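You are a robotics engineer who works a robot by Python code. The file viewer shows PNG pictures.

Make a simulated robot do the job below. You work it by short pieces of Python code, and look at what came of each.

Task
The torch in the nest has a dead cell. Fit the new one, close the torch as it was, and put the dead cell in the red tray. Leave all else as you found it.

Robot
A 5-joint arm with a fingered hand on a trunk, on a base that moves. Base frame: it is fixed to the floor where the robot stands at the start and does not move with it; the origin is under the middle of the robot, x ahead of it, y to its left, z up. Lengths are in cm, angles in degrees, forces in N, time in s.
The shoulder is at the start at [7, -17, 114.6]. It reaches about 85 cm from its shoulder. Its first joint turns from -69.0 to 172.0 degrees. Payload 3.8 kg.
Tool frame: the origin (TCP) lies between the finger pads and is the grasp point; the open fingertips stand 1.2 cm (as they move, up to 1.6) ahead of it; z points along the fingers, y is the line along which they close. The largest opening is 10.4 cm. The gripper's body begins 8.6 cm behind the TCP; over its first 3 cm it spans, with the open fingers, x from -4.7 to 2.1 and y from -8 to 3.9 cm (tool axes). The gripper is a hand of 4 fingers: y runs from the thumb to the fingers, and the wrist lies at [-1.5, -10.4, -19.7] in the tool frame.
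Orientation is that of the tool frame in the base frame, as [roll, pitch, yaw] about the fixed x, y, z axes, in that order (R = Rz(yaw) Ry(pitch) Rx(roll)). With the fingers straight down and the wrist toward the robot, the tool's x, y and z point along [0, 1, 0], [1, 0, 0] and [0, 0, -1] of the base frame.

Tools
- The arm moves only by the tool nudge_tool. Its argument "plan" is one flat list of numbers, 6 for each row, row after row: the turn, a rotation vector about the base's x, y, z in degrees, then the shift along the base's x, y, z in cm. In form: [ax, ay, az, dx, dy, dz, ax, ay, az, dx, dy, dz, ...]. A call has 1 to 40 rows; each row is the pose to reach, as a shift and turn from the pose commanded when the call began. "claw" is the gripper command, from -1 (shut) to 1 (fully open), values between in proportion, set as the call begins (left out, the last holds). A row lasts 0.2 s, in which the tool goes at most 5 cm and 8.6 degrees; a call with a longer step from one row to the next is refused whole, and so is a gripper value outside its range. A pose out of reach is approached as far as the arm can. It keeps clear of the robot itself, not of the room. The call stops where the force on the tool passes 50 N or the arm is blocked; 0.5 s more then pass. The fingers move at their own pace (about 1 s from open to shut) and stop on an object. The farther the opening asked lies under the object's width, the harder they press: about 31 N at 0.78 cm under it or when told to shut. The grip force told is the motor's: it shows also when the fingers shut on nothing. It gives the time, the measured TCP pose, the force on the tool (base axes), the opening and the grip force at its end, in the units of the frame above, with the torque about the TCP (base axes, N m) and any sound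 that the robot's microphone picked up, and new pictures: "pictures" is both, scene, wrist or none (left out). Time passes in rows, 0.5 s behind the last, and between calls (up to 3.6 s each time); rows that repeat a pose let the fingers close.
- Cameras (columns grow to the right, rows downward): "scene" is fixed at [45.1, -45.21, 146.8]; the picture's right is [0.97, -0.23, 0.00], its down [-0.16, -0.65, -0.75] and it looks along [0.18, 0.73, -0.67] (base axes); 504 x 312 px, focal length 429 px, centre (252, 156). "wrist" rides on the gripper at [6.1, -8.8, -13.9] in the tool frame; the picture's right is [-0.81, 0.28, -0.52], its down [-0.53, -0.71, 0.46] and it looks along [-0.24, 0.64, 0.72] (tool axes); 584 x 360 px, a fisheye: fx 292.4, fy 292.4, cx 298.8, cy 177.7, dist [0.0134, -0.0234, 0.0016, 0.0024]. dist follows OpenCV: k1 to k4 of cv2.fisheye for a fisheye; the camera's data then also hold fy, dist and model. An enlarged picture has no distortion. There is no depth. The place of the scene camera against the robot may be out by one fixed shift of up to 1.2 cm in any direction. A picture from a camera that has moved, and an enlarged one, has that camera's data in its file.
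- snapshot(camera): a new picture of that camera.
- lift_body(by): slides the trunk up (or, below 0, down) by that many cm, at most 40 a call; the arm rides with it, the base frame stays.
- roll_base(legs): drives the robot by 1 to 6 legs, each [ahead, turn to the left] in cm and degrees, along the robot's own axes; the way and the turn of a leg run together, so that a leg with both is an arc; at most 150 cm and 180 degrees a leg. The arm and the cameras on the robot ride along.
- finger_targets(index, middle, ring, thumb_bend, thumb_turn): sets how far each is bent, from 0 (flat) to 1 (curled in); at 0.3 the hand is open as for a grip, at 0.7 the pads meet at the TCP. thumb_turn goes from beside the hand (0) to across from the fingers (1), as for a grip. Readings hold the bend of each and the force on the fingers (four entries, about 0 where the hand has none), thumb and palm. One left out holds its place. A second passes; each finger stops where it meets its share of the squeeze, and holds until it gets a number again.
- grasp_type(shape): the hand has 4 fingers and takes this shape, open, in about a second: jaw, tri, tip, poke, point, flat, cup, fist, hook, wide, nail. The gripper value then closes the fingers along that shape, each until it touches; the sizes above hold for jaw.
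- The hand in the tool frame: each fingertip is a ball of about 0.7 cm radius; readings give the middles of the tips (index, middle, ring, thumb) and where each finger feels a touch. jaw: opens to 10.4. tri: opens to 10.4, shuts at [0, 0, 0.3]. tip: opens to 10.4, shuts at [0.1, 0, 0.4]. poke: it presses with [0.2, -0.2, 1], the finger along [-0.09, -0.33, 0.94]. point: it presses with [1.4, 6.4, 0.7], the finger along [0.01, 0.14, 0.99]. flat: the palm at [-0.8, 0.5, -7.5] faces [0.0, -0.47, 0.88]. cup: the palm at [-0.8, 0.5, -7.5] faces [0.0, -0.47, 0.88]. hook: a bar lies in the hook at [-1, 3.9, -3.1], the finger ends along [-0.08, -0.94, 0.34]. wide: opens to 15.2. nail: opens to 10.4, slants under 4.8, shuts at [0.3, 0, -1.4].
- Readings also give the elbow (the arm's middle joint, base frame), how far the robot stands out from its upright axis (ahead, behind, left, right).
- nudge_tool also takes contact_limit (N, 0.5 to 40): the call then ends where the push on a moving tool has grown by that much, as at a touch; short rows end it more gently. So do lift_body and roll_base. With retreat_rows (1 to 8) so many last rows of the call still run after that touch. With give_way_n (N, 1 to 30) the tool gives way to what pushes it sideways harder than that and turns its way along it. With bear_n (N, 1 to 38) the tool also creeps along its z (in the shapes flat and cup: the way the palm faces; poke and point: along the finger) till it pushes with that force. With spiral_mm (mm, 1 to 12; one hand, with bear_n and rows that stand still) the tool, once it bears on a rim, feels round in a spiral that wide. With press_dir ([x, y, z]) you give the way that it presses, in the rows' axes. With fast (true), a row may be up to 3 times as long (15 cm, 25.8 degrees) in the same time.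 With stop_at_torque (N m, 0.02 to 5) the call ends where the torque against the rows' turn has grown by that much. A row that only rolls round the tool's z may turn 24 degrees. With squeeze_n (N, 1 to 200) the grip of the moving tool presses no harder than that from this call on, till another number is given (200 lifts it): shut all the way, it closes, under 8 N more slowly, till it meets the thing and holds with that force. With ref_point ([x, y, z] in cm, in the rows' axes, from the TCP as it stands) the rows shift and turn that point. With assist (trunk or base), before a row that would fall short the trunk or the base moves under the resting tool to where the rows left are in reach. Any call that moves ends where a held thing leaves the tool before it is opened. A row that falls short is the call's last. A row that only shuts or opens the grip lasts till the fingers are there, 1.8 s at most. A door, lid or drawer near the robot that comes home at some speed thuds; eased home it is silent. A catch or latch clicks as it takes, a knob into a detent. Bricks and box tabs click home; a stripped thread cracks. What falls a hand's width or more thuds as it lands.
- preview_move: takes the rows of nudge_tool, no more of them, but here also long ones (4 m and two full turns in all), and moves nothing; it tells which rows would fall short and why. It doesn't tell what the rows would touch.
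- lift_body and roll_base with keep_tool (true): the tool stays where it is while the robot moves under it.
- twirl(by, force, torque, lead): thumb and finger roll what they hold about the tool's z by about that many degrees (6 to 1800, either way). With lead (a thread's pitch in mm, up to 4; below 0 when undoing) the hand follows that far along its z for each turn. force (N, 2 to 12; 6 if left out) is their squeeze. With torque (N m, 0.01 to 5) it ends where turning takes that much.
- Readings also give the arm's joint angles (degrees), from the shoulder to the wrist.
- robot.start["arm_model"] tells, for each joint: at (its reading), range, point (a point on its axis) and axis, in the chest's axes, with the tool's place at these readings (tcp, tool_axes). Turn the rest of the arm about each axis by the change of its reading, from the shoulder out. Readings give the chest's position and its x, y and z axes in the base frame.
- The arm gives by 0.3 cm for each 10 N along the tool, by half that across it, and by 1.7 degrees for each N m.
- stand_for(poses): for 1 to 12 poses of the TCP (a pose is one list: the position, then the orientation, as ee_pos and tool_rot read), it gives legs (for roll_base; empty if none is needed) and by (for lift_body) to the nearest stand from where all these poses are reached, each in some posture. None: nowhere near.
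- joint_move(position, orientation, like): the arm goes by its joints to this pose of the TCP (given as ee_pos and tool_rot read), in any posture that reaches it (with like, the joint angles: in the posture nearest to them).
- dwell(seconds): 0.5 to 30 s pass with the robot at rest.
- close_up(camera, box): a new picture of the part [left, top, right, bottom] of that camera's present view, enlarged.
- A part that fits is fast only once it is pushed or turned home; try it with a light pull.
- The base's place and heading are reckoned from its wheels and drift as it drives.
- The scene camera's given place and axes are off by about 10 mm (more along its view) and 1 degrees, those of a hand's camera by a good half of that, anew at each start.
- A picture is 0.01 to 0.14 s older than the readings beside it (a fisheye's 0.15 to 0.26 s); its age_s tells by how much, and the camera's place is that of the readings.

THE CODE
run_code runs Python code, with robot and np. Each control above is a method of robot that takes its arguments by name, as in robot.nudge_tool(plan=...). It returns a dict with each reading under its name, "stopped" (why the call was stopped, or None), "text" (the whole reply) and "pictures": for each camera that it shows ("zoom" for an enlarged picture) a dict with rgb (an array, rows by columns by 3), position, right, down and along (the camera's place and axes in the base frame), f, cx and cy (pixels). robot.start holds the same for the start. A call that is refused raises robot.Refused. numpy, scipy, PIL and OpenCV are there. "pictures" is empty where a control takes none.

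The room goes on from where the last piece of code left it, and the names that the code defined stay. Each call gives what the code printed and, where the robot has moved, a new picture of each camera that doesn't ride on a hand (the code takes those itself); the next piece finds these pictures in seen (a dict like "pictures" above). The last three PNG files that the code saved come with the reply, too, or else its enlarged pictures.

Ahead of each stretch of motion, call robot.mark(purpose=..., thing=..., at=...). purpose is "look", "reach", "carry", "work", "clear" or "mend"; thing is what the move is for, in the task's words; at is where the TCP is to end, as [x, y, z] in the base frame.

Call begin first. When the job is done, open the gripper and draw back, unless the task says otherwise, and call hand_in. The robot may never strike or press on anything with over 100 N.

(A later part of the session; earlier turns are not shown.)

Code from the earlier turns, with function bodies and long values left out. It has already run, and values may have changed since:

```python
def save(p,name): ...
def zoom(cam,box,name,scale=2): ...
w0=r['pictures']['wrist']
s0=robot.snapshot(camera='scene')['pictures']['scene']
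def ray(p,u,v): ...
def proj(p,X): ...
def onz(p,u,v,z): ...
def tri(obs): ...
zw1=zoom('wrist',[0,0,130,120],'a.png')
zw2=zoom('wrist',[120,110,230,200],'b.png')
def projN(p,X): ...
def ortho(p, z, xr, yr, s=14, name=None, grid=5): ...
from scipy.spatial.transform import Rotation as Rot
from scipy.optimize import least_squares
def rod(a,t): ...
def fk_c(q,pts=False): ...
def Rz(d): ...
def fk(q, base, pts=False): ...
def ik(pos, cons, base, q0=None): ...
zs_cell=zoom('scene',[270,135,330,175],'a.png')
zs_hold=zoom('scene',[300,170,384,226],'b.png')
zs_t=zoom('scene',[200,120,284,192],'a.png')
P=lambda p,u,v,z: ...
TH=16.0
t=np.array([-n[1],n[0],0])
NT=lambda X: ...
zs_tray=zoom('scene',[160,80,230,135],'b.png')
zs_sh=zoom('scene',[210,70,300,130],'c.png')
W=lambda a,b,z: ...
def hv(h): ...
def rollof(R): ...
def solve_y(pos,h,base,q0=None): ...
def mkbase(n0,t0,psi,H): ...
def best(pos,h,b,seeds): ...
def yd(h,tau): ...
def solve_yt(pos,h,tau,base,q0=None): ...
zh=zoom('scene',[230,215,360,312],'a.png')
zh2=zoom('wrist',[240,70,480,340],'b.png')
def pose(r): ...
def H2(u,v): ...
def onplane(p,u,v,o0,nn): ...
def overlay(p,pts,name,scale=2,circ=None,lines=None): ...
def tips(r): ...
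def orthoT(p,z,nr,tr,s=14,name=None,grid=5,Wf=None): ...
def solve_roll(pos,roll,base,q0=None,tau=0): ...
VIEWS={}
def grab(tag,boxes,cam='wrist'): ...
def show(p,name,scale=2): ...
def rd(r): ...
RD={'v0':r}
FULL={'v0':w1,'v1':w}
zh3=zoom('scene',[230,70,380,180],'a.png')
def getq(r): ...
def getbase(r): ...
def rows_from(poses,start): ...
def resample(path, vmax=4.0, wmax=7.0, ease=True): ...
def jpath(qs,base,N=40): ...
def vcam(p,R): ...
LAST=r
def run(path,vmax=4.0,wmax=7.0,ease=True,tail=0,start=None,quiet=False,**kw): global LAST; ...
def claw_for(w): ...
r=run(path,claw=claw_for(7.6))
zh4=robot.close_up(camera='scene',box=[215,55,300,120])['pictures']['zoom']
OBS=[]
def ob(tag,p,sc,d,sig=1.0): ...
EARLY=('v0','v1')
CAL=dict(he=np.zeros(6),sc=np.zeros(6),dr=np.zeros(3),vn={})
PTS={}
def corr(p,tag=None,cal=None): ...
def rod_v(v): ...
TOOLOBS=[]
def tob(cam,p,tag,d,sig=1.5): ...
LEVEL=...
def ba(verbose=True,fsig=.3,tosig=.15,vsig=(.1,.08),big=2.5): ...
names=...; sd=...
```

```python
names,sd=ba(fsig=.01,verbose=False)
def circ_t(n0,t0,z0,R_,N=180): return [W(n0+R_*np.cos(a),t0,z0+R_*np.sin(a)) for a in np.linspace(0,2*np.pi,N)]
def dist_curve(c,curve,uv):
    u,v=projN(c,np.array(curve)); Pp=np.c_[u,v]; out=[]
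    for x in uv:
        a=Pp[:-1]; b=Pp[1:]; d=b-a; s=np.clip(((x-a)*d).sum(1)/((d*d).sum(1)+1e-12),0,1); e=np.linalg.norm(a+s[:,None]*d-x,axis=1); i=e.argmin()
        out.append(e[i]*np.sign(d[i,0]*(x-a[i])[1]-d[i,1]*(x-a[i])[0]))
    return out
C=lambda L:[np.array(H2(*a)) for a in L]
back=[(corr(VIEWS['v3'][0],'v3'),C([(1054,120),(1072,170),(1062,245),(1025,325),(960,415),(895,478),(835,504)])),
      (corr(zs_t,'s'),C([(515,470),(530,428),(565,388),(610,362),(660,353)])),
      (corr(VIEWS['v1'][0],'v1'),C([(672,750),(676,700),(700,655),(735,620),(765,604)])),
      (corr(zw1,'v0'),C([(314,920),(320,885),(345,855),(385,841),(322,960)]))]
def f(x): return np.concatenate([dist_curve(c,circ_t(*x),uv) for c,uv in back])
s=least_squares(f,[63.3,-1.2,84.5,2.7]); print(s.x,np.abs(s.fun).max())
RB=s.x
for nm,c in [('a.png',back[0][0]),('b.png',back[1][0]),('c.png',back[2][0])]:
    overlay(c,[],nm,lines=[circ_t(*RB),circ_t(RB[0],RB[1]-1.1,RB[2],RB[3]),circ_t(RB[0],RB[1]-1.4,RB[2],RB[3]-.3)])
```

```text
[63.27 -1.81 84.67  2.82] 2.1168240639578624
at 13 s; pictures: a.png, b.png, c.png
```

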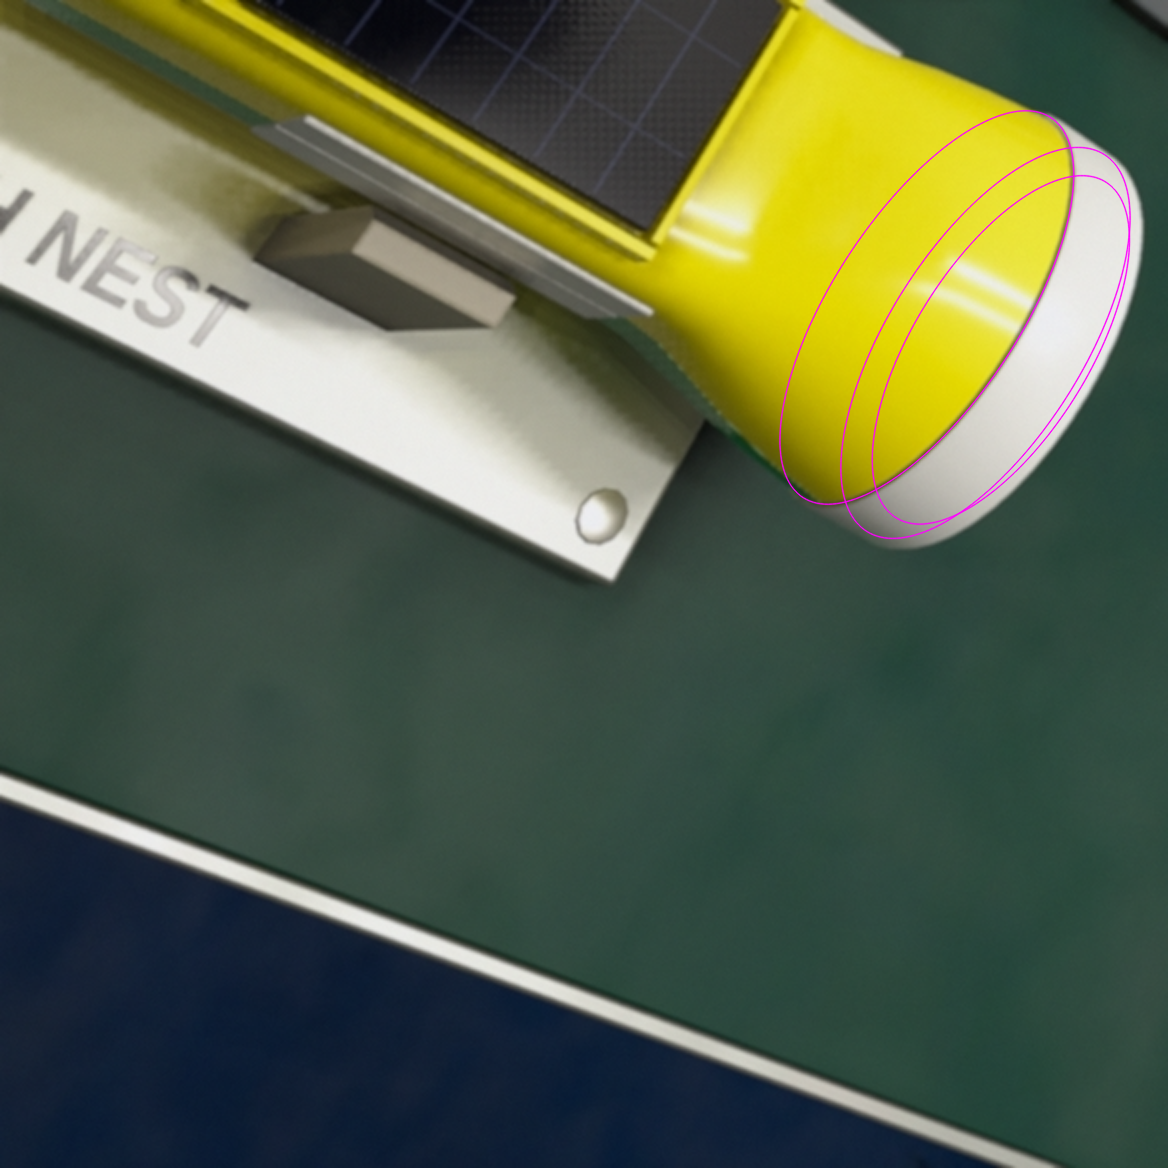

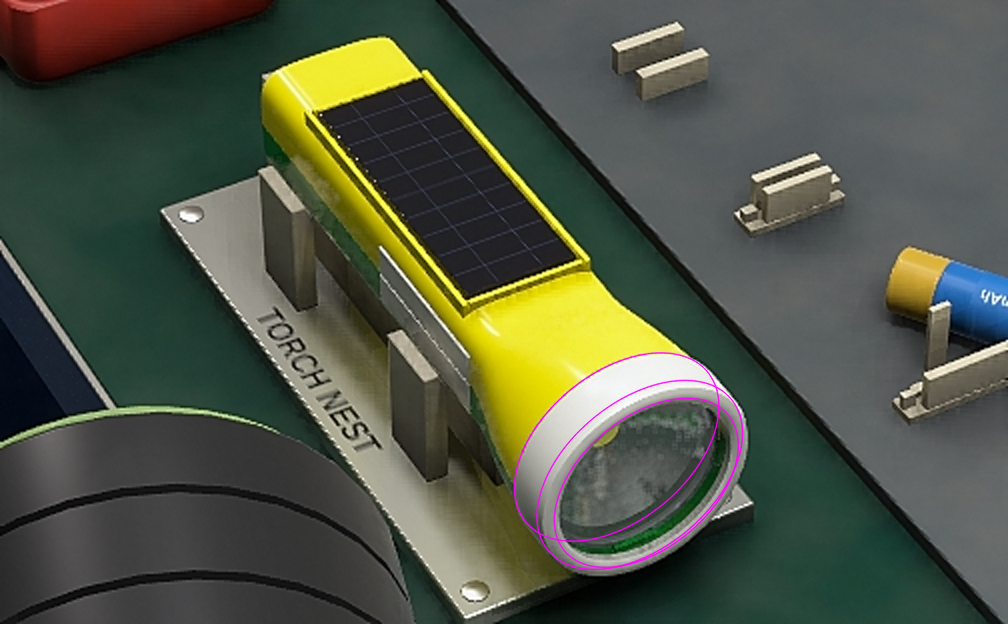

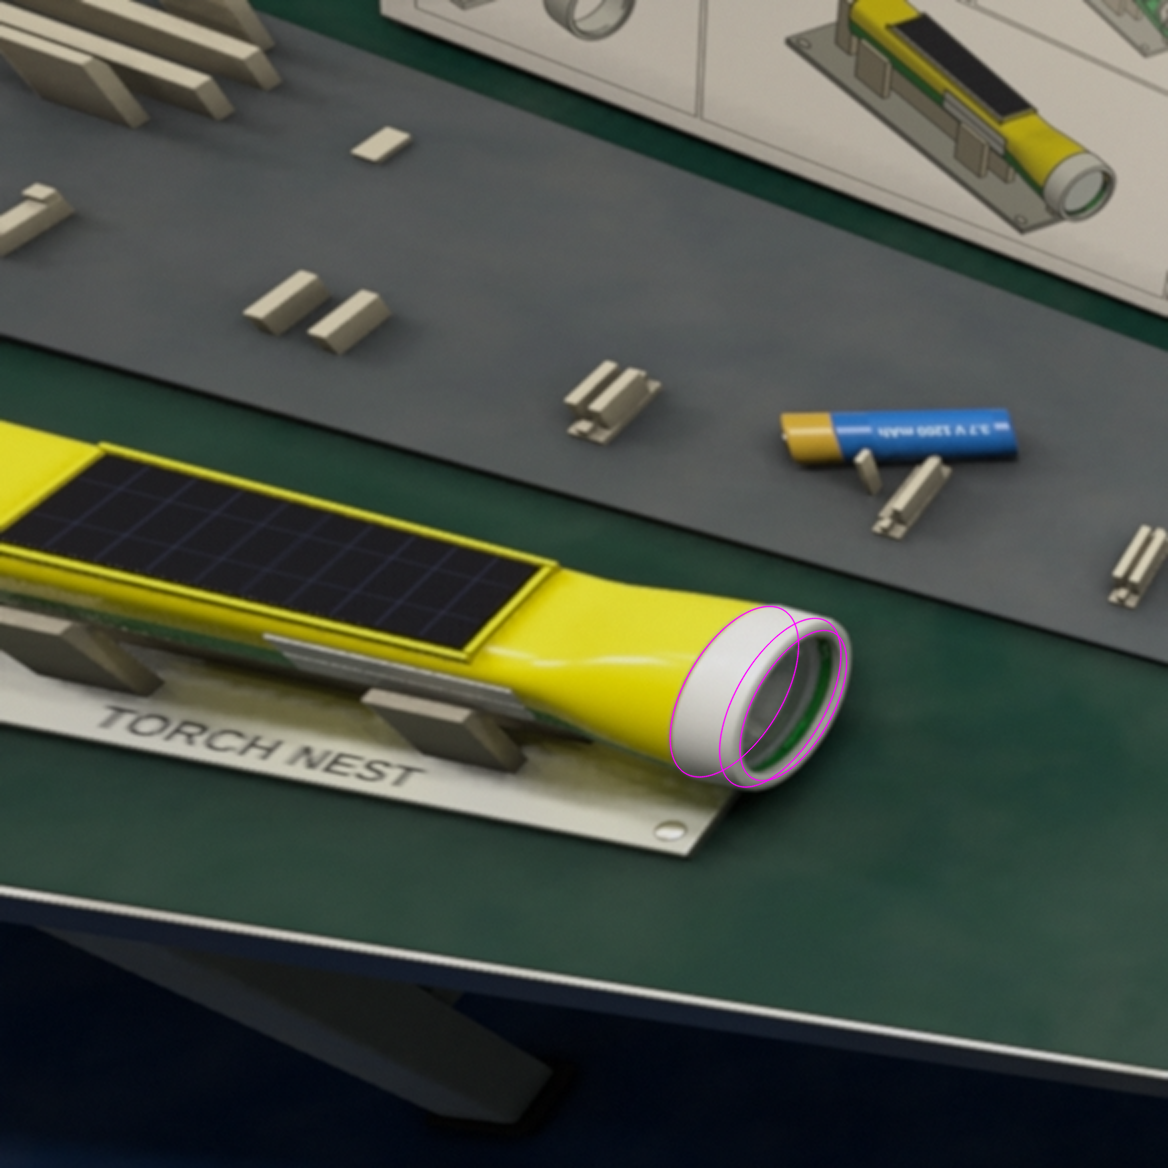

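```python
p3,R3=pose(RD['v3']); c=corr(zh4,'s')
for nm,a,x in [('mid DIP',(538,282),-1.6),('mid PIP',(683,290),-1.6),('ring DIP',(545,259),-3.3),('ring PIP',(682,248),-3.3),('idx DIP',(712,295),-.7),('thumb IP',(300,400),-.8)]:
    X=onplane(c,*H2(*a),p3+R3@np.array([x,0,0]),R3[:,0]); print(nm,R3.T@(X-p3))
BASE=(12.16,25.88,36.33,137.85)
QS=[-25,40,120,-70,40]
def tool_for(pinch,h=TH,off=(0,0,.4),base=None,q0=None,tau=0):
    # tool pose whose point `off` lies at pinch, closing axis at heading h
    base=base or BASE; q0=QS if q0 is None else q0; pos=np.array(pinch,float)
    for i in range(4):
        q,e,rr=solve_yt(pos,h,tau,base,q0); p,R=fk(q,base); pos=pinch-R@np.array(off); q0=q
    return q,p,R,e
q,p,R,e=tool_for(W(63.27,-2.5,84.9)); print(q,NT(p),rollof(R),e)
```

```text
mid DIP [-1.6  0.1 -3.1]
mid PIP [-1.6   3.26 -2.07]
ring DIP [-3.3  -0.55 -4.03]
ring PIP [-3.3   2.42 -3.45]
idx DIP [-0.7   4.41 -1.49]
thumb IP [-0.8  -4.95 -1.99]
[-27.42  36.2  111.49 -56.29  42.1 ] [63.27 -2.43 85.29] -9.846766653956966 4.975295370966851e-12
at 13 s; pictures: none, as the robot has not moved
```

```python
from scipy.interpolate import PchipInterpolator
def cpath(pts,hs=TH,taus=0,q0=None,N=24,smooth=True,base=None):
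    # TCP way points (base frame); closing axis heading/tilt given per point; roll follows from the arm
    base=base or BASE
    pts=np.array(pts,float); hs=np.broadcast_to(hs,len(pts)); taus=np.broadcast_to(taus,len(pts))
    Y=np.c_[pts,hs,taus]; d=np.r_[0,np.cumsum(np.linalg.norm(np.diff(Y*[1,1,1,.3,.3],axis=0),axis=1)+1e-6)]
    U=np.linspace(0,d[-1],N)
    Z=PchipInterpolator(d,Y)(U) if smooth and len(pts)>2 else np.array([np.interp(U,d,Y[:,i]) for i in range(5)]).T
    q=getq(LAST) if q0 is None else q0; out=[]; worst=0; Q=[]
    for z in Z:
        q,e,_=solve_yt(z[:3],z[3],z[4],base,q); worst=max(worst,e); out.append(fk(q,base)); Q.append(q)
    if worst>.05: print('WARNING ik residual',worst)
    cpath.Q=np.array(Q)
    return out
def here():
    p,R=pose(LAST); return p,np.degrees(np.arctan2(R[1,1],R[0,1])),-np.degrees(np.arcsin(R[2,1]))
def go(pts,hs=TH,taus=0,smooth=True,**kw):
    p,h,ta=here(); m=len(pts)
    hs=np.broadcast_to(hs,m).astype(float); h=h+360*np.round((hs[0]-h)/360)
    path=cpath([p]+list(pts),np.r_[h,hs],np.r_[ta,np.broadcast_to(taus,m)],smooth=smooth)
    r_=run(path,start=pose(LAST),**kw)
    print('aim',NT(path[-1][0]),'roll %.1f'%rollof(path[-1][1]),cpath.Q[-1].round(1))
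    return r_
qg,pg,Rg,e=tool_for(W(63.27,-2.5,85.07))
r=go([W(63.6,-2.0,92),pg+[0,0,3.2]]); RD['v4']=r
w=robot.snapshot(camera='wrist')['pictures']['wrist']; show(w,'a.png'); FULL['v4']=w
grab('v4',[[220,150,370,330],[120,170,250,310],[20,40,160,180],[200,60,310,170],[60,0,220,90]])
zs4=robot.close_up(camera='scene',box=[210,115,300,195])['pictures']['zoom']
overlay(corr(VIEWS['v4'][0]),[pose(r)[0]],'b.png',circ=[(X,.7) for X in tips(r)],lines=[circ_t(*RB)])
overlay(corr(zs4,'s'),[pose(r)[0]],'c.png',circ=[(X,.7) for X in tips(r)],lines=[circ_t(*RB)])
```

```text
stopped: None
t 14.8 NT [63.36 -2.49 88.72] rot [179.8, 12.5, 105.9] yaw -0.1 roll -12.5 tilt -0.2
F(ntz) [ 0.26 -0.18 -0.1 ] tq [0.01 0.02 0.02] w 7.45 gf 0.2 ff [0.1, 0.1, 0.0, 0.1, 0.0, 0.0]
q [-28.0, 39.6, 0.0, 118.3, 0.0, -64.1, 43.5] chest [12.14, 25.83, 137.8] base [11.87, 26.19, 36.4]
tips [[0.0, 4.48, 0.43], [-0.89, -0.48, -4.7], [-2.51, -0.72, -5.5], [-0.03, -4.61, 0.3]]
  > joints allow a turn about the tool's z of: [0.0, 0.0]
aim [63.27 -2.43 88.66] roll -12.5 [-27.9  39.3 118.1 -64.   43.2]
at 15 s; pictures: scene, a.png, b.png, c.png
```

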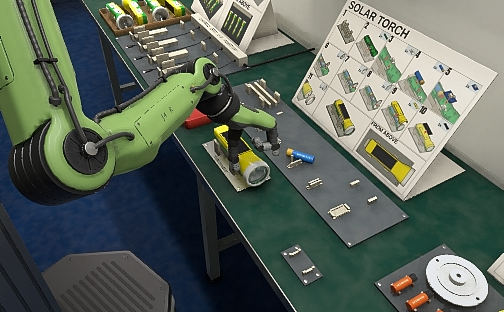

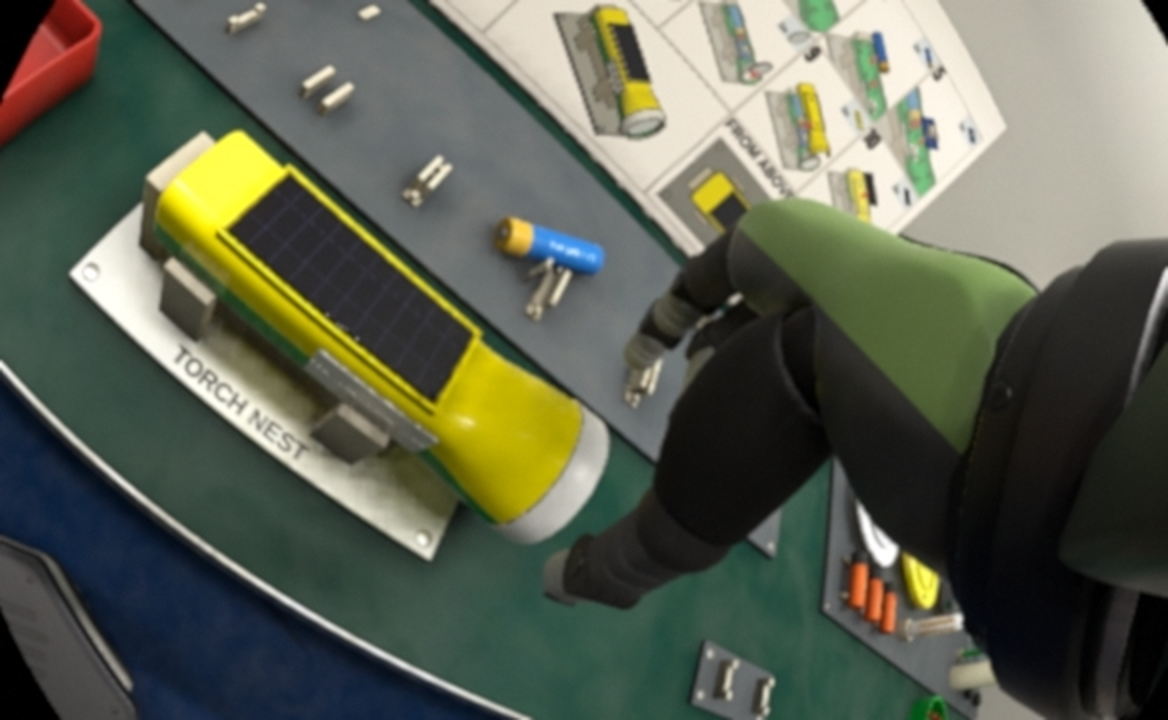

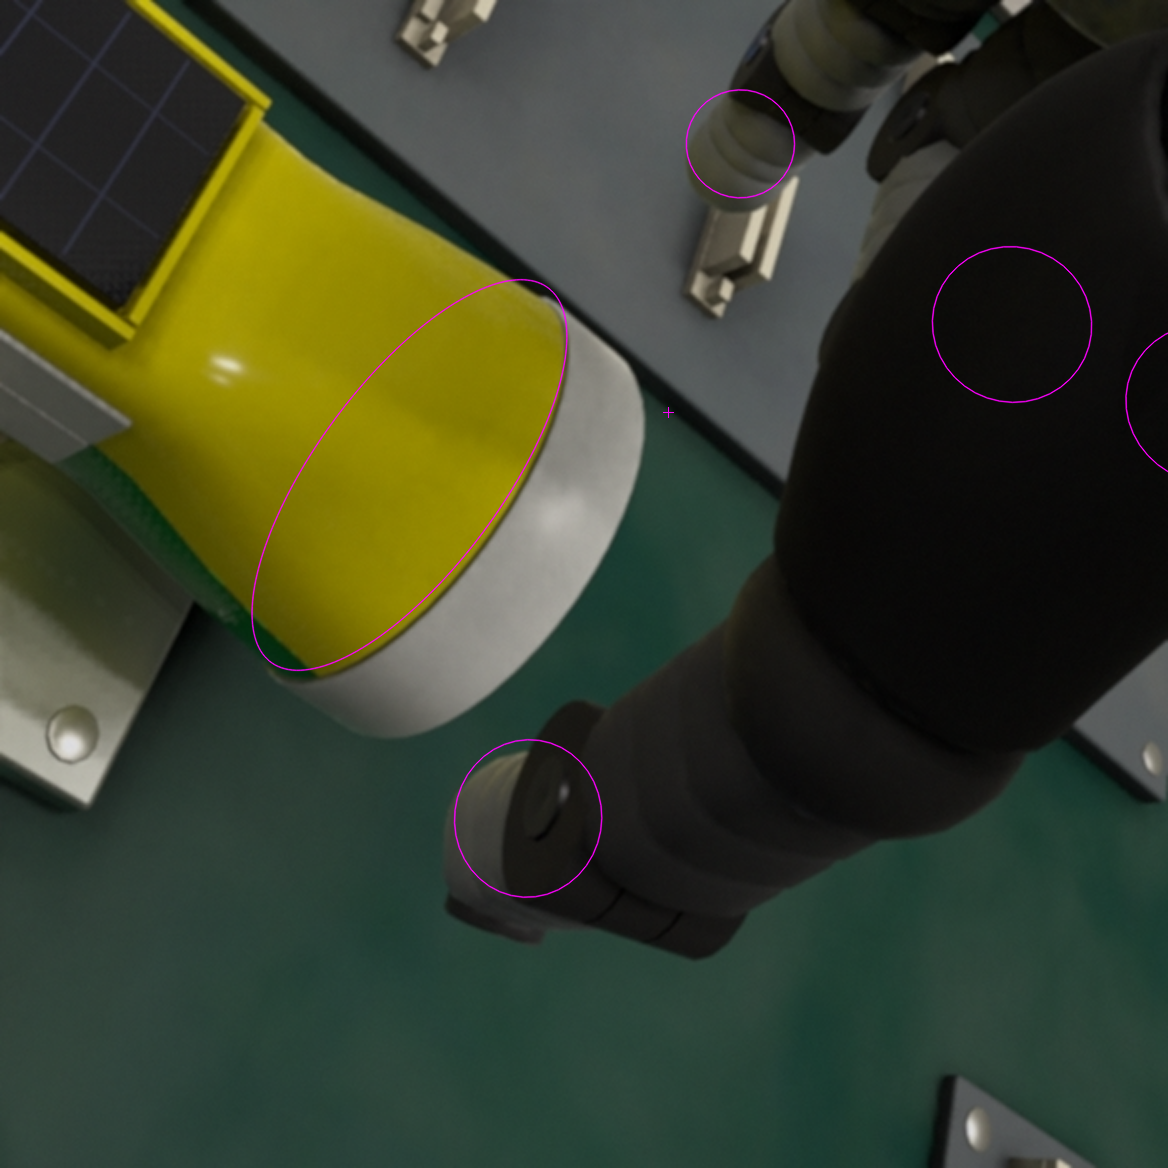

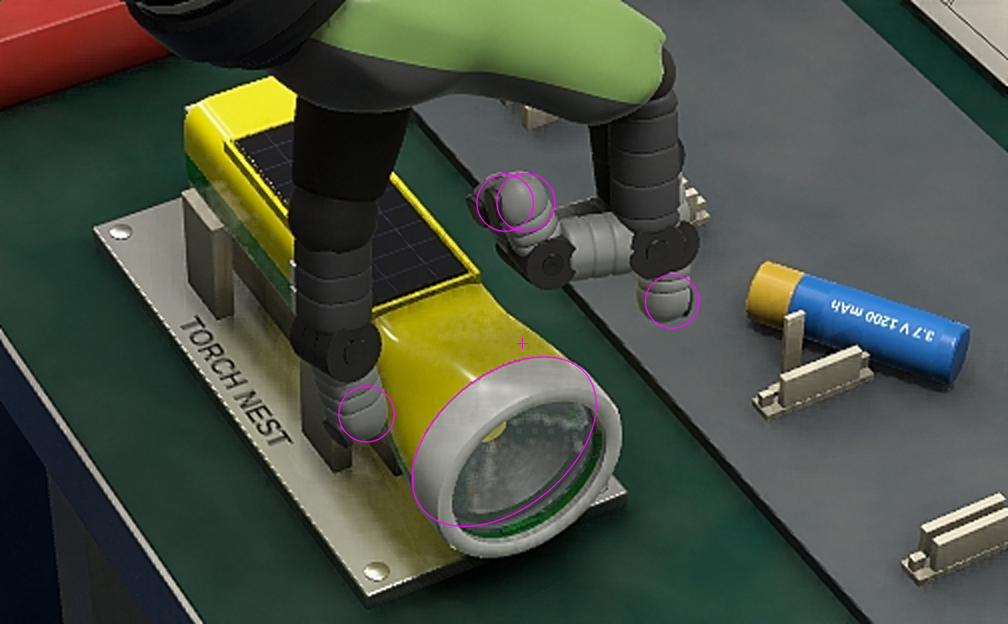

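```python
show(VIEWS['v4'][1],'a.png'); show(VIEWS['v4'][2],'b.png'); show(VIEWS['v4'][3],'c.png')
```

```text
at 15 s; pictures: a.png, b.png, c.png
```

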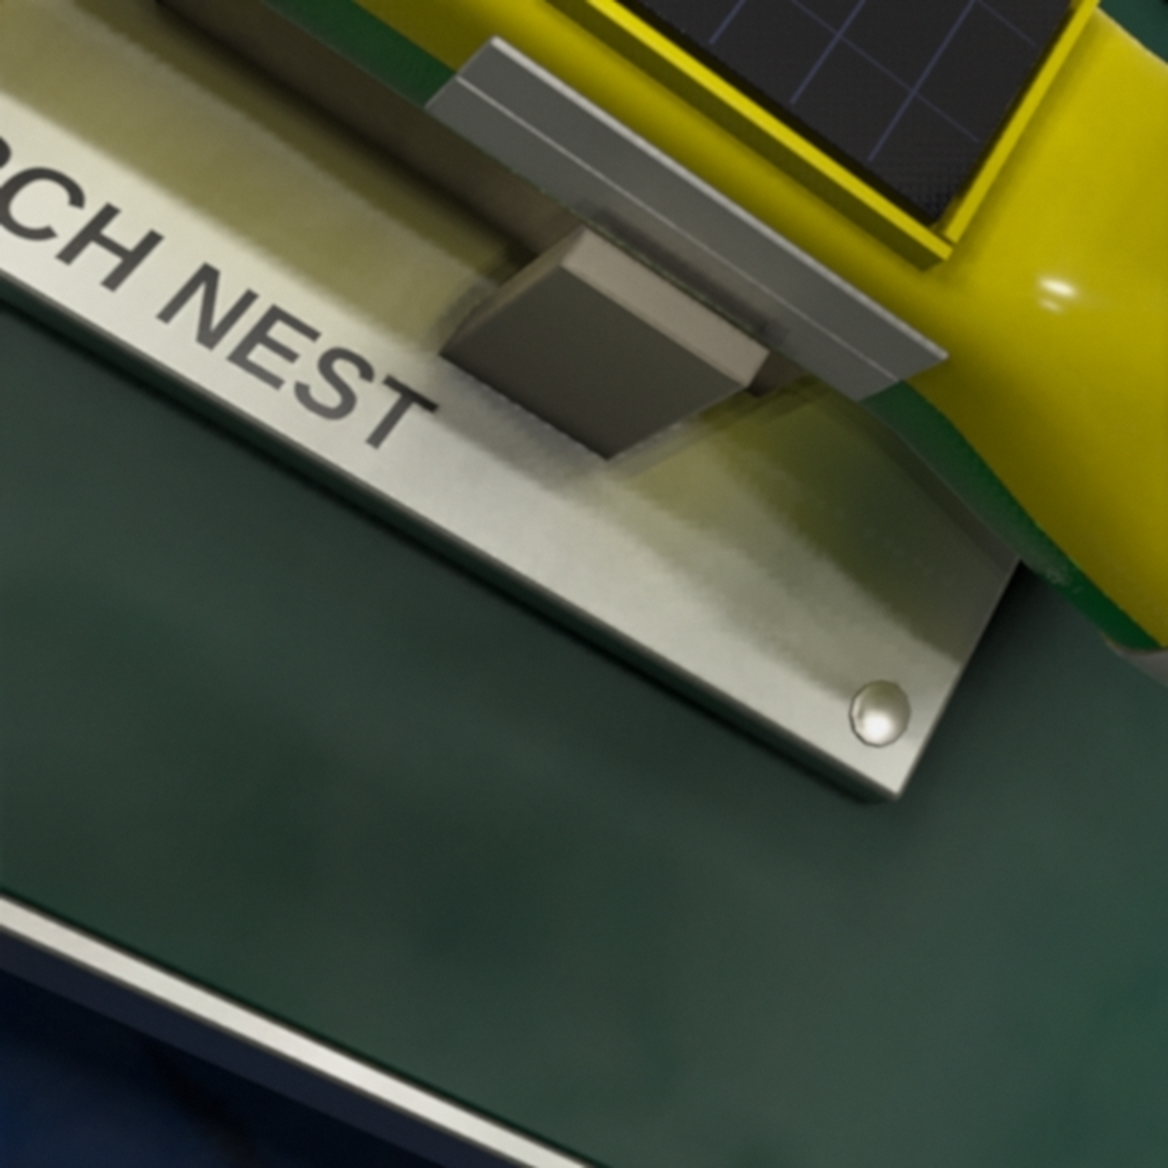

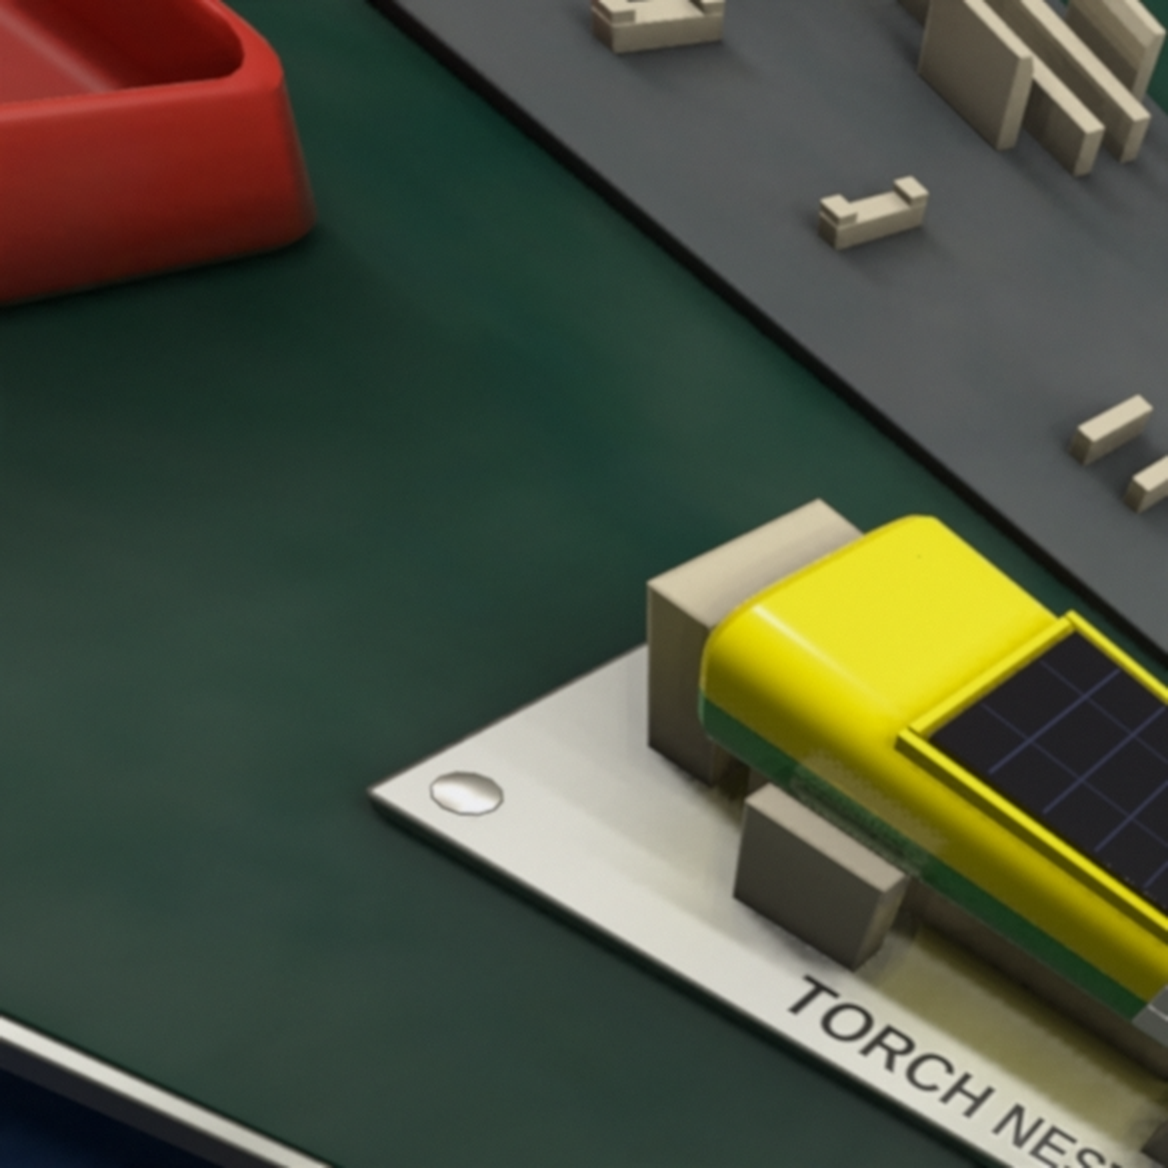

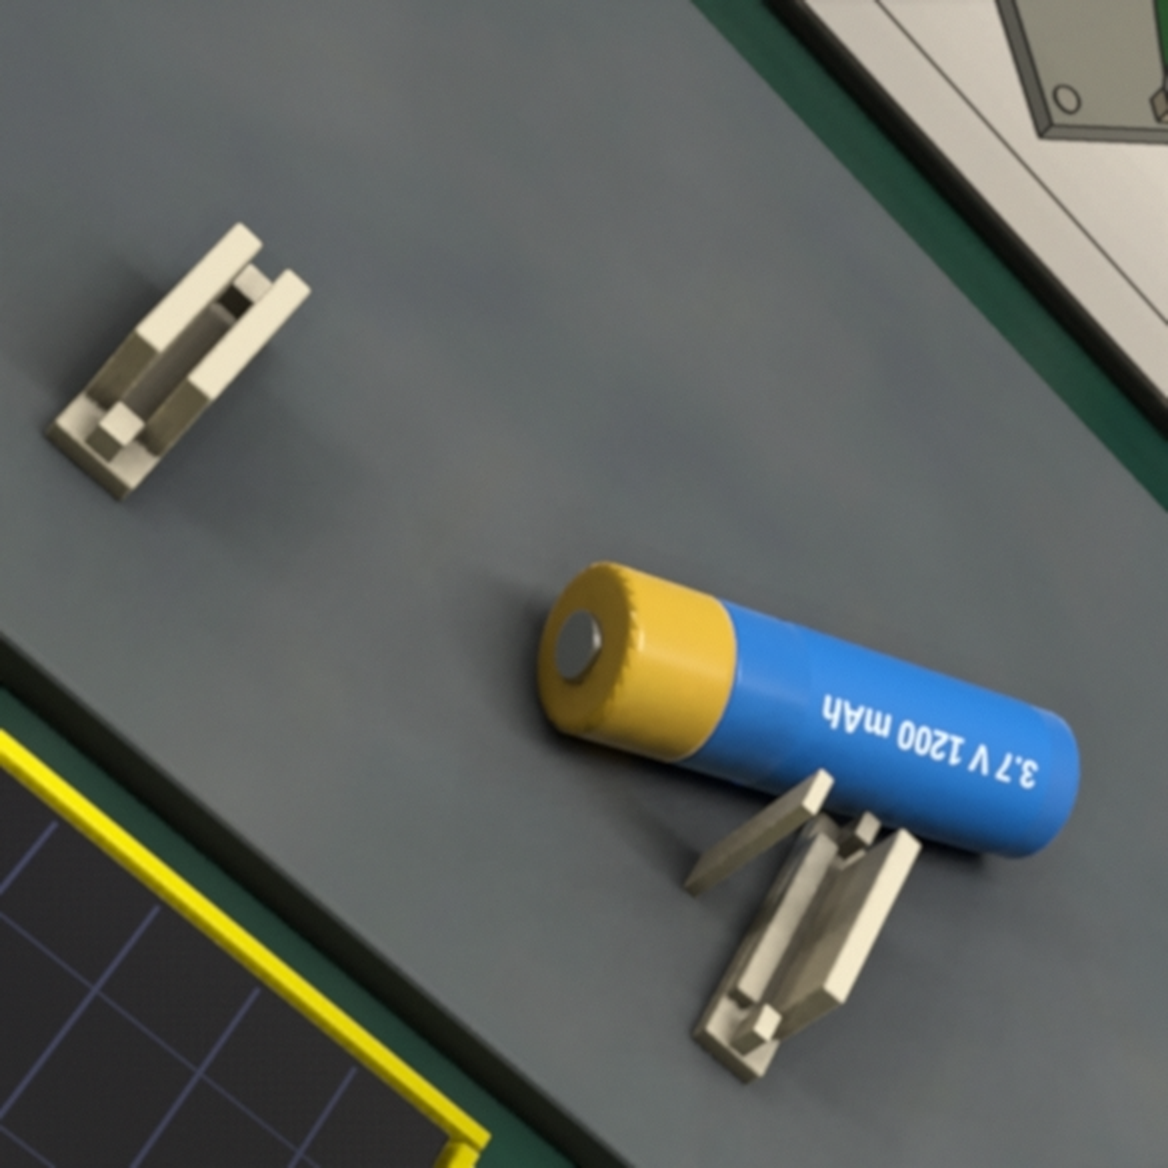

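```python
ob('v4',VIEWS['v4'][1],2,dict(nsFN=(880,712),ncFN=(899,797),PtB=(561,264),PtF=(745,389),PfF=(608,459),PfB=(441,354),gB=(490,43),gF=(943,357),pFN=(935,226)))
ob('v4',VIEWS['v4'][2],2,dict(nsBN=(466,792),ncBN=(368,793),stN=(648,582),stF=(820,499),pBN=(927,740),pBF=(1076,631)))
ob('v4',VIEWS['v4'][3],2,dict(post=(818,791)))
ob('v4',VIEWS['v4'][0],2,dict(pFF=(247,101),SRn=(1152,758)))
ob('v4',FULL['v4'],2,dict(pad=(370,12),LNn=(828,605)),.7)
ob('v3',VIEWS['v3'][0],2,dict(PtB=(352,250),PtF=(497,327),PfF=(388,329),PfB=(254,260),gB=(304,119),gF=(648,315)))
ob('v3',VIEWS['v3'][1],2,dict(stN=(553,415),stF=(708,288)))
ob('v3',VIEWS['v3'][3],2,dict(post=(199,386),SRn=(657,927)))
ob('s',zs_t,2,dict(PtB=(388,335),PtF=(420,384),PfF=(428,481),PfB=(392,437)))
ob('s',zs_cell,2,dict(post=(383,316))); ob('v0',zw1,2,dict(post=(568,819))); ob('v1',VIEWS['v1'][0],2,dict(post=(861,453)))
tob('w',VIEWS['v4'][0],'v4',{0:(741,157),3:(520,830)},2.5)
tob('s',zs4,'v4',{3:(362,412),0:(664,296),2:(520,200)},1.5)
LEVEL[2]+=['PfF','PfB']; LEVEL+=[['PtB','PtF'],['gB','gF'],['stN','stF']]
names,sd=ba(fsig=.01)
for k,s_ in zip(names,sd): print(k,NT(PTS[k]),s_)
back=[(VIEWS['v3'][0],'v3',C([(1054,120),(1072,170),(1062,245),(1025,325),(960,415),(895,478),(835,504)])),
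      (zs_t,'s',C([(515,470),(530,428),(565,388),(610,362),(660,353)])),
      (VIEWS['v1'][0],'v1',C([(672,750),(676,700),(700,655),(735,620),(765,604)])),
      (VIEWS['v4'][0],'v4',C([(555,305),(568,350),(555,420),(520,495),(450,590),(385,650),(320,680)]))]
bk=[(corr(p,g),uv) for p,g,uv in back]
s=least_squares(lambda x:np.concatenate([dist_curve(c,circ_t(*x),uv) for c,uv in bk]),RB); RB=s.x; print('ring',RB,np.abs(s.fun).max())
```

```text
he [-0.12  0.18 -1.76 -0.18 -0.69  0.18] +- [0.15 0.15 0.15 0.16 0.15 0.16]
sc [ 0.71  1.68 -1.05  0.31  0.1  -0.25] +- [0.35 0.23 0.3  0.1  0.2  0.17]
dr [ 0.14 -0.7  -0.68] fs [ 0. -0.] to [-0.07 -0.02 -0.04] rms 0.61 cost 54.0
  big pFF v1 [ 1.38 -2.21]
tool res [ 0.4  0.4  0.6  1.6 -0.5  1.6 -0.4 -0.1  0.1 -0.2 -1.5 -0.3 -0.7  0.1
 -0.3  0.4 -1.3  2.5  0.5 -0.5 -0.7  1.5 -0.4  0.8 -0.3 -0.6  1.7 -1.1
 -0.3 -1.7  0.7 -0.2 -0.2 -1.6]
   v0 [ 0.02  0.03 -0.01 -0.05  0.07  0.04]
   v1 [-0.01 -0.03  0.01  0.02  0.06 -0.04]
   v2 [ 0.1  -0.02 -0.05  0.   -0.05 -0.01]
   v3 [-0.03 -0.02 -0.03  0.03 -0.02 -0.02]
   v4 [-0.07  0.06  0.1   0.07 -0.05  0.05]
B1 [ 81.99 -12.3   81.48] [0.2  0.19 0.2 ]
B2 [ 81.99 -17.89  81.48] [0.21 0.2  0.2 ]
LNf [ 85.98 -33.23  80.62] [0.28 0.23 0.21]
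LNn [ 70.12 -33.25  80.62] [0.23 0.21 0.21]
PfB [60.58  4.95 80.62] [0.16 0.15 0.18]
PfF [60.57  2.98 80.63] [0.16 0.15 0.18]
PtB [60.59  4.97 84.09] [0.16 0.15 0.18]
PtF [60.57  2.96 84.09] [0.16 0.15 0.18]
SLf [85.23 34.5  80.65] [0.21 0.21 0.19]
SLn [71.3  34.47 80.65] [0.19 0.19 0.19]
SRf [ 85.02 -23.97  80.65] [0.25 0.22 0.19]
SRn [ 71.15 -23.94  80.66] [0.21 0.19 0.19]
gB [61.24  6.66 85.52] [0.16 0.15 0.19]
gF [61.23  1.91 85.53] [0.16 0.16 0.19]
ncBN [59.16 16.21 80.62] [0.16 0.16 0.18]
ncFN [59.14 -1.7  80.62] [0.16 0.16 0.18]
nsBF [66.81 15.58 80.66] [0.17 0.16 0.19]
nsBN [59.82 15.6  80.66] [0.16 0.16 0.19]
nsFN [59.78 -1.02 80.66] [0.16 0.16 0.18]
pBF [64.92 11.16 86.44] [0.16 0.16 0.17]
pBN [61.79 11.17 86.44] [0.16 0.15 0.17]
pFF [64.9   2.86 86.45] [0.16 0.16 0.17]
pFN [61.8   2.86 86.45] [0.16 0.15 0.17]
pad [81.93 17.73 80.87] [0.18 0.18 0.19]
post [74.25  0.4  82.72] [0.17 0.16 0.18]
stF [64.73 14.9  85.15] [0.16 0.16 0.19]
stN [61.94 14.92 85.15] [0.16 0.16 0.19]
ring [63.29 -1.89 84.66  2.85] 1.380866181546557
at 15 s; pictures: none, as the robot has not moved
```

```python
qg,pg,Rg,e=tool_for(W(63.3,-2.55,85.02))
robot.mark(purpose='reach',thing='front ring of the torch',at=[float(x) for x in pg])
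r=go([pg],vmax=1.2,claw=claw_for(6.8))
def grip(claw,rows=3,**kw):
    global LAST
    LAST=robot.nudge_tool(plan=[0.0]*6*rows,claw=claw,**kw); rd(LAST); return LAST
def look(tag,wbox=[220,150,370,330],sbox=[210,115,300,195],lines=None,tipc=True):
    RD[tag]=LAST
    a=robot.close_up(camera='wrist',box=wbox)['pictures']['zoom']; b=robot.close_up(camera='scene',box=sbox)['pictures']['zoom']
    FULL[tag]=robot.snapshot(camera='wrist')['pictures']['wrist']; VIEWS[tag]=[a,b]
    cc=[(X,.7) for X in np.array(tips(LAST))[[0,3]]] if tipc else None
    show(FULL[tag],'a.png'); overlay(corr(a),[],'b.png',circ=cc,lines=lines); overlay(corr(b,'s'),[],'c.png',circ=cc,lines=lines)
if r['stopped'] is None and max(r['finger forces'])<1:
    r=grip(-1,squeeze_n=20)
look('v5',lines=[circ_t(*RB)])
```

```text
stopped: None
t 16.1 NT [63.07 -2.3  85.6 ] rot [-180.0, 10.0, 106.0] yaw -0.0 roll -10.0 tilt 0.0
F(ntz) [-0.78 -0.19  0.5 ] tq [ 0.02 -0.01 -0.01] w 7.13 gf 0.1 ff [0.1, 0.0, 0.1, 0.0, 0.0, 0.1]
q [-27.6, 36.4, 0.0, 112.4, 0.0, -57.3, 42.3] chest [12.16, 25.84, 137.8] base [11.87, 26.19, 36.4]
tips [[0.04, 4.1, 0.35], [-0.89, -0.4, -4.82], [-2.51, -0.72, -5.5], [-0.04, -4.19, 0.38]]
  > joints allow a turn about the tool's z of: [0.0, 0.0]
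aim [63.3  -2.48 85.41] roll -10.0 [-27.4  36.4 111.7 -56.6  42.1]
stopped: None
t 18.8 NT [63.06 -2.31 85.61] rot [-180.0, 10.0, 106.0] yaw -0.0 roll -10.0 tilt 0.0
F(ntz) [0.33 0.43 0.9 ] tq [ 0.02  0.02 -0.02] w 4.69 gf 20.3 ff [18.1, 0.0, 0.1, 0.1, 18.4, 0.0]
q [-27.6, 36.4, 0.0, 112.4, 0.0, -57.3, 42.3] chest [12.14, 25.83, 137.8] base [11.87, 26.19, 36.4]
tips [[-0.02, 3.29, 0.38], [-0.88, -0.32, -5.61], [-2.55, -0.65, -6.39], [0.01, -3.24, 0.29]]
  > mean force: [0.07, 0.22, 0.27]
  > touch: [[0.04, 2.92, 0.49], -, -, [0.04, -2.73, 0.42]]
  > joints allow a turn about the tool's z of: [0.0, 0.0]
at 19 s; pictures: scene, a.png, b.png, c.png
```

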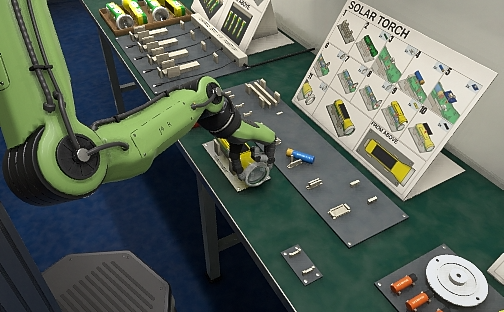

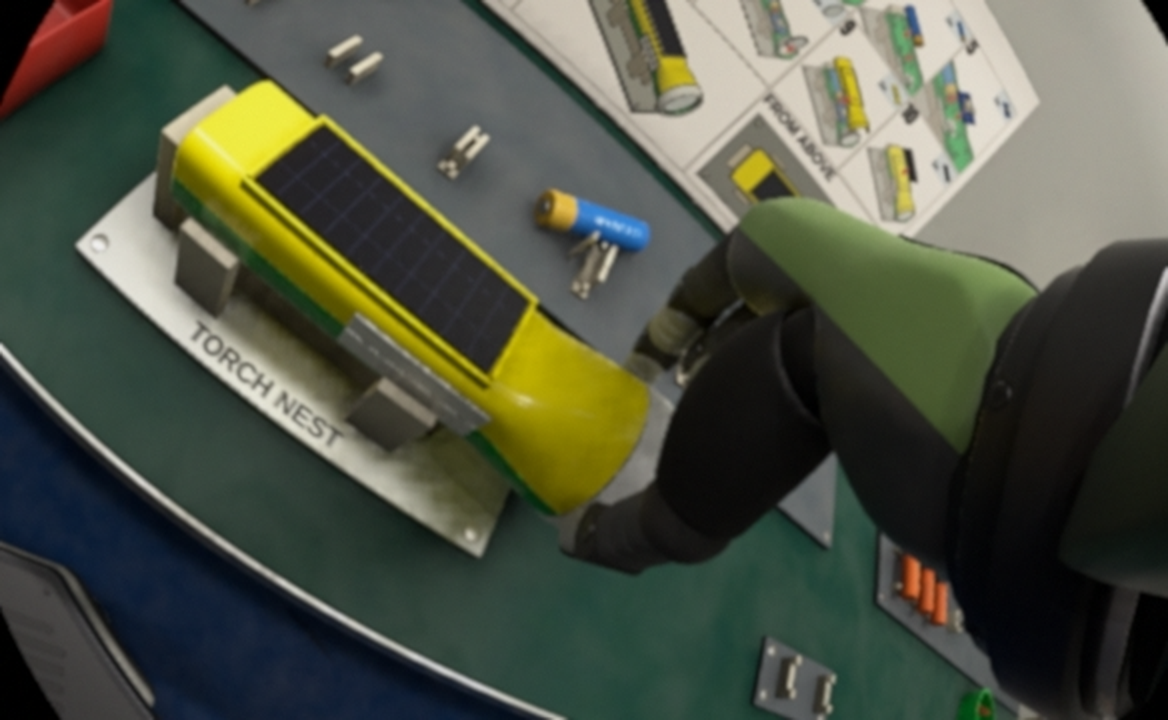

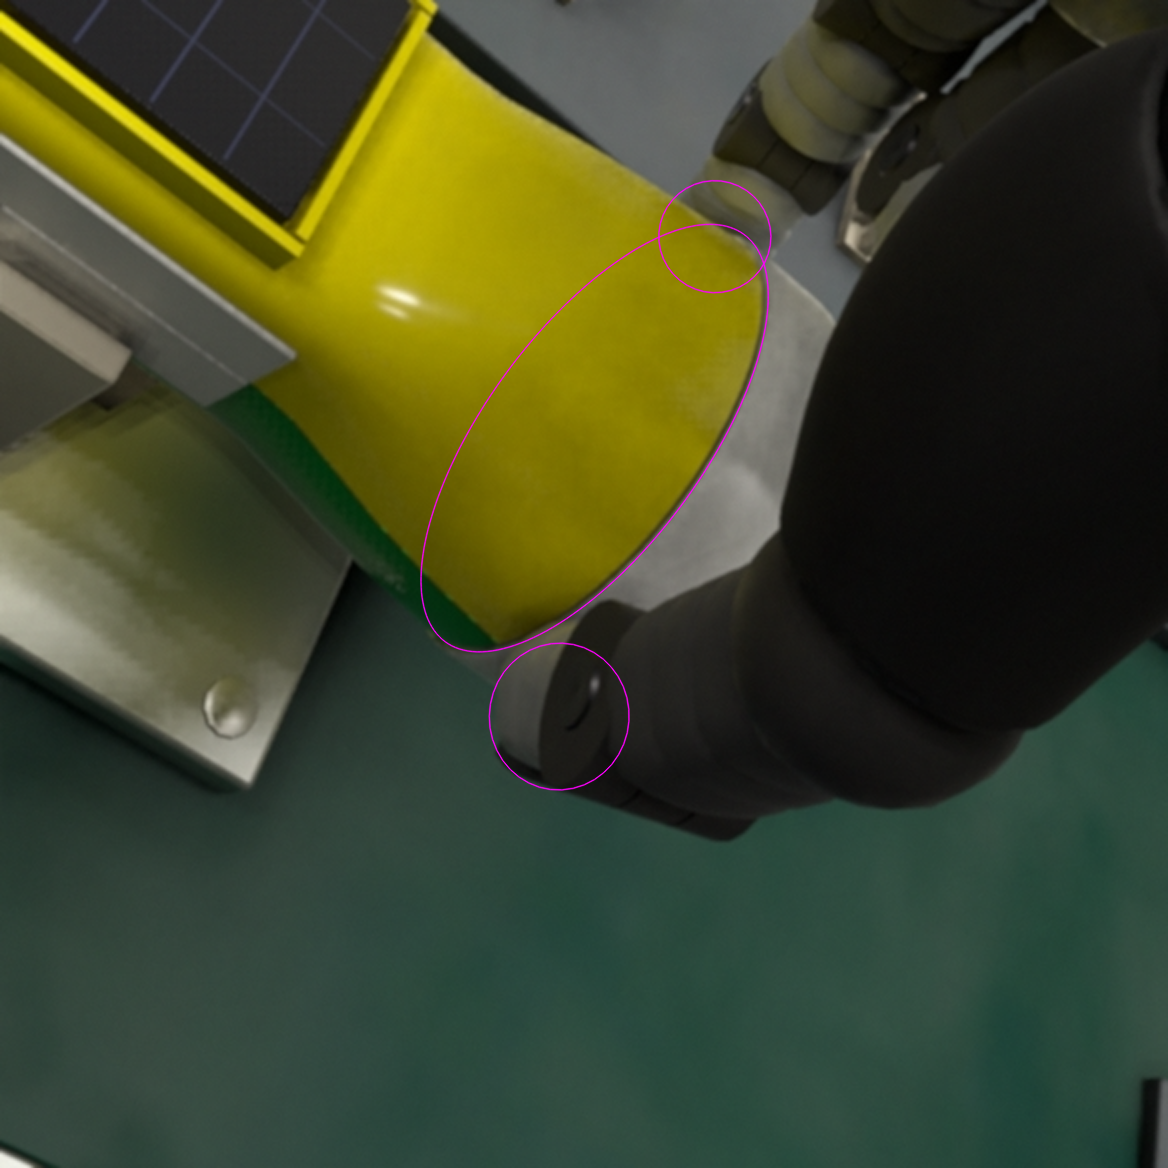

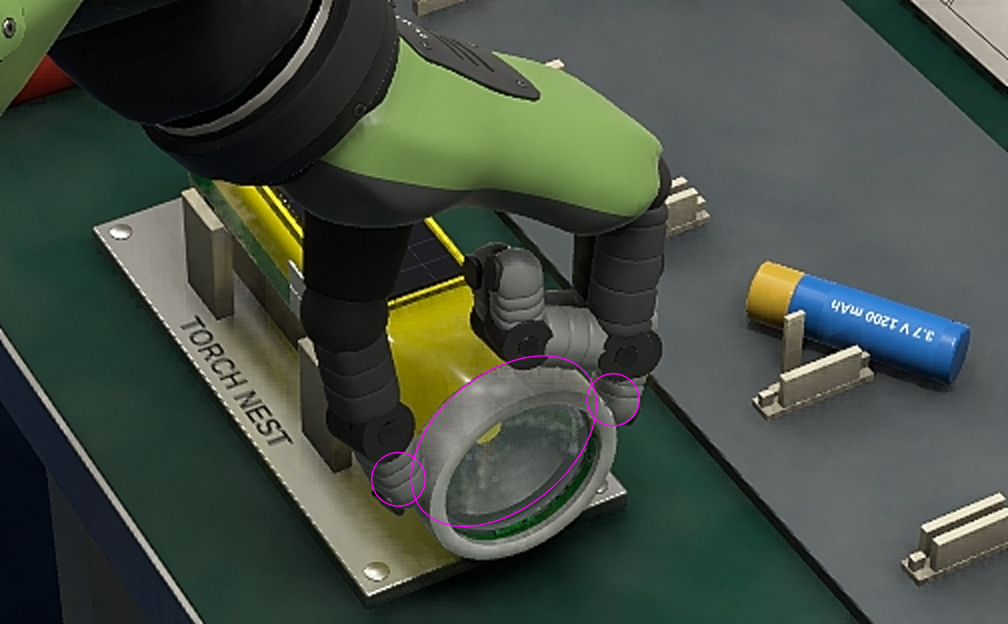

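```python
G_RING=pose(LAST); Q_RING=getq(LAST)
p=pose(LAST)[0]
robot.mark(purpose='work',thing='front ring of the torch',at=[float(x) for x in p-1.8*t])
r=go([p-0.5*t],vmax=.15,contact_limit=15,tail=2)
look('v6',lines=[circ_t(*RB)],tipc=False)
```

```text
stopped: None
t 21.2 NT [63.29 -2.91 85.62] rot [179.9, 10.2, 105.8] yaw -0.2 roll -10.2 tilt -0.1
F(ntz) [-1.19  0.55  0.6 ] tq [ 0.03  0.05 -0.01] w 4.67 gf 20.1 ff [17.8, 0.0, 0.0, 0.0, 18.7, 0.1]
q [-28.1, 37.4, 0.0, 112.1, 0.0, -56.6, 43.3] chest [12.14, 25.82, 137.79] base [11.87, 26.19, 36.4]
tips [[-0.08, 3.13, 0.37], [-0.91, -0.2, -5.94], [-2.58, -0.55, -6.44], [0.01, -3.24, 0.29]]
  > mean force: [-0.36, 0.21, 0.64]
  > touch: [[-0.05, 2.83, 0.57], -, -, [0.07, -2.73, 0.45]]
  > joints allow a turn about the tool's z of: [0.0, 0.0]
aim [63.06 -2.81 85.61] roll -10.2 [-28.2  37.3 112.2 -56.5  43. ]
at 21 s; pictures: scene, a.png, b.png, c.png
```

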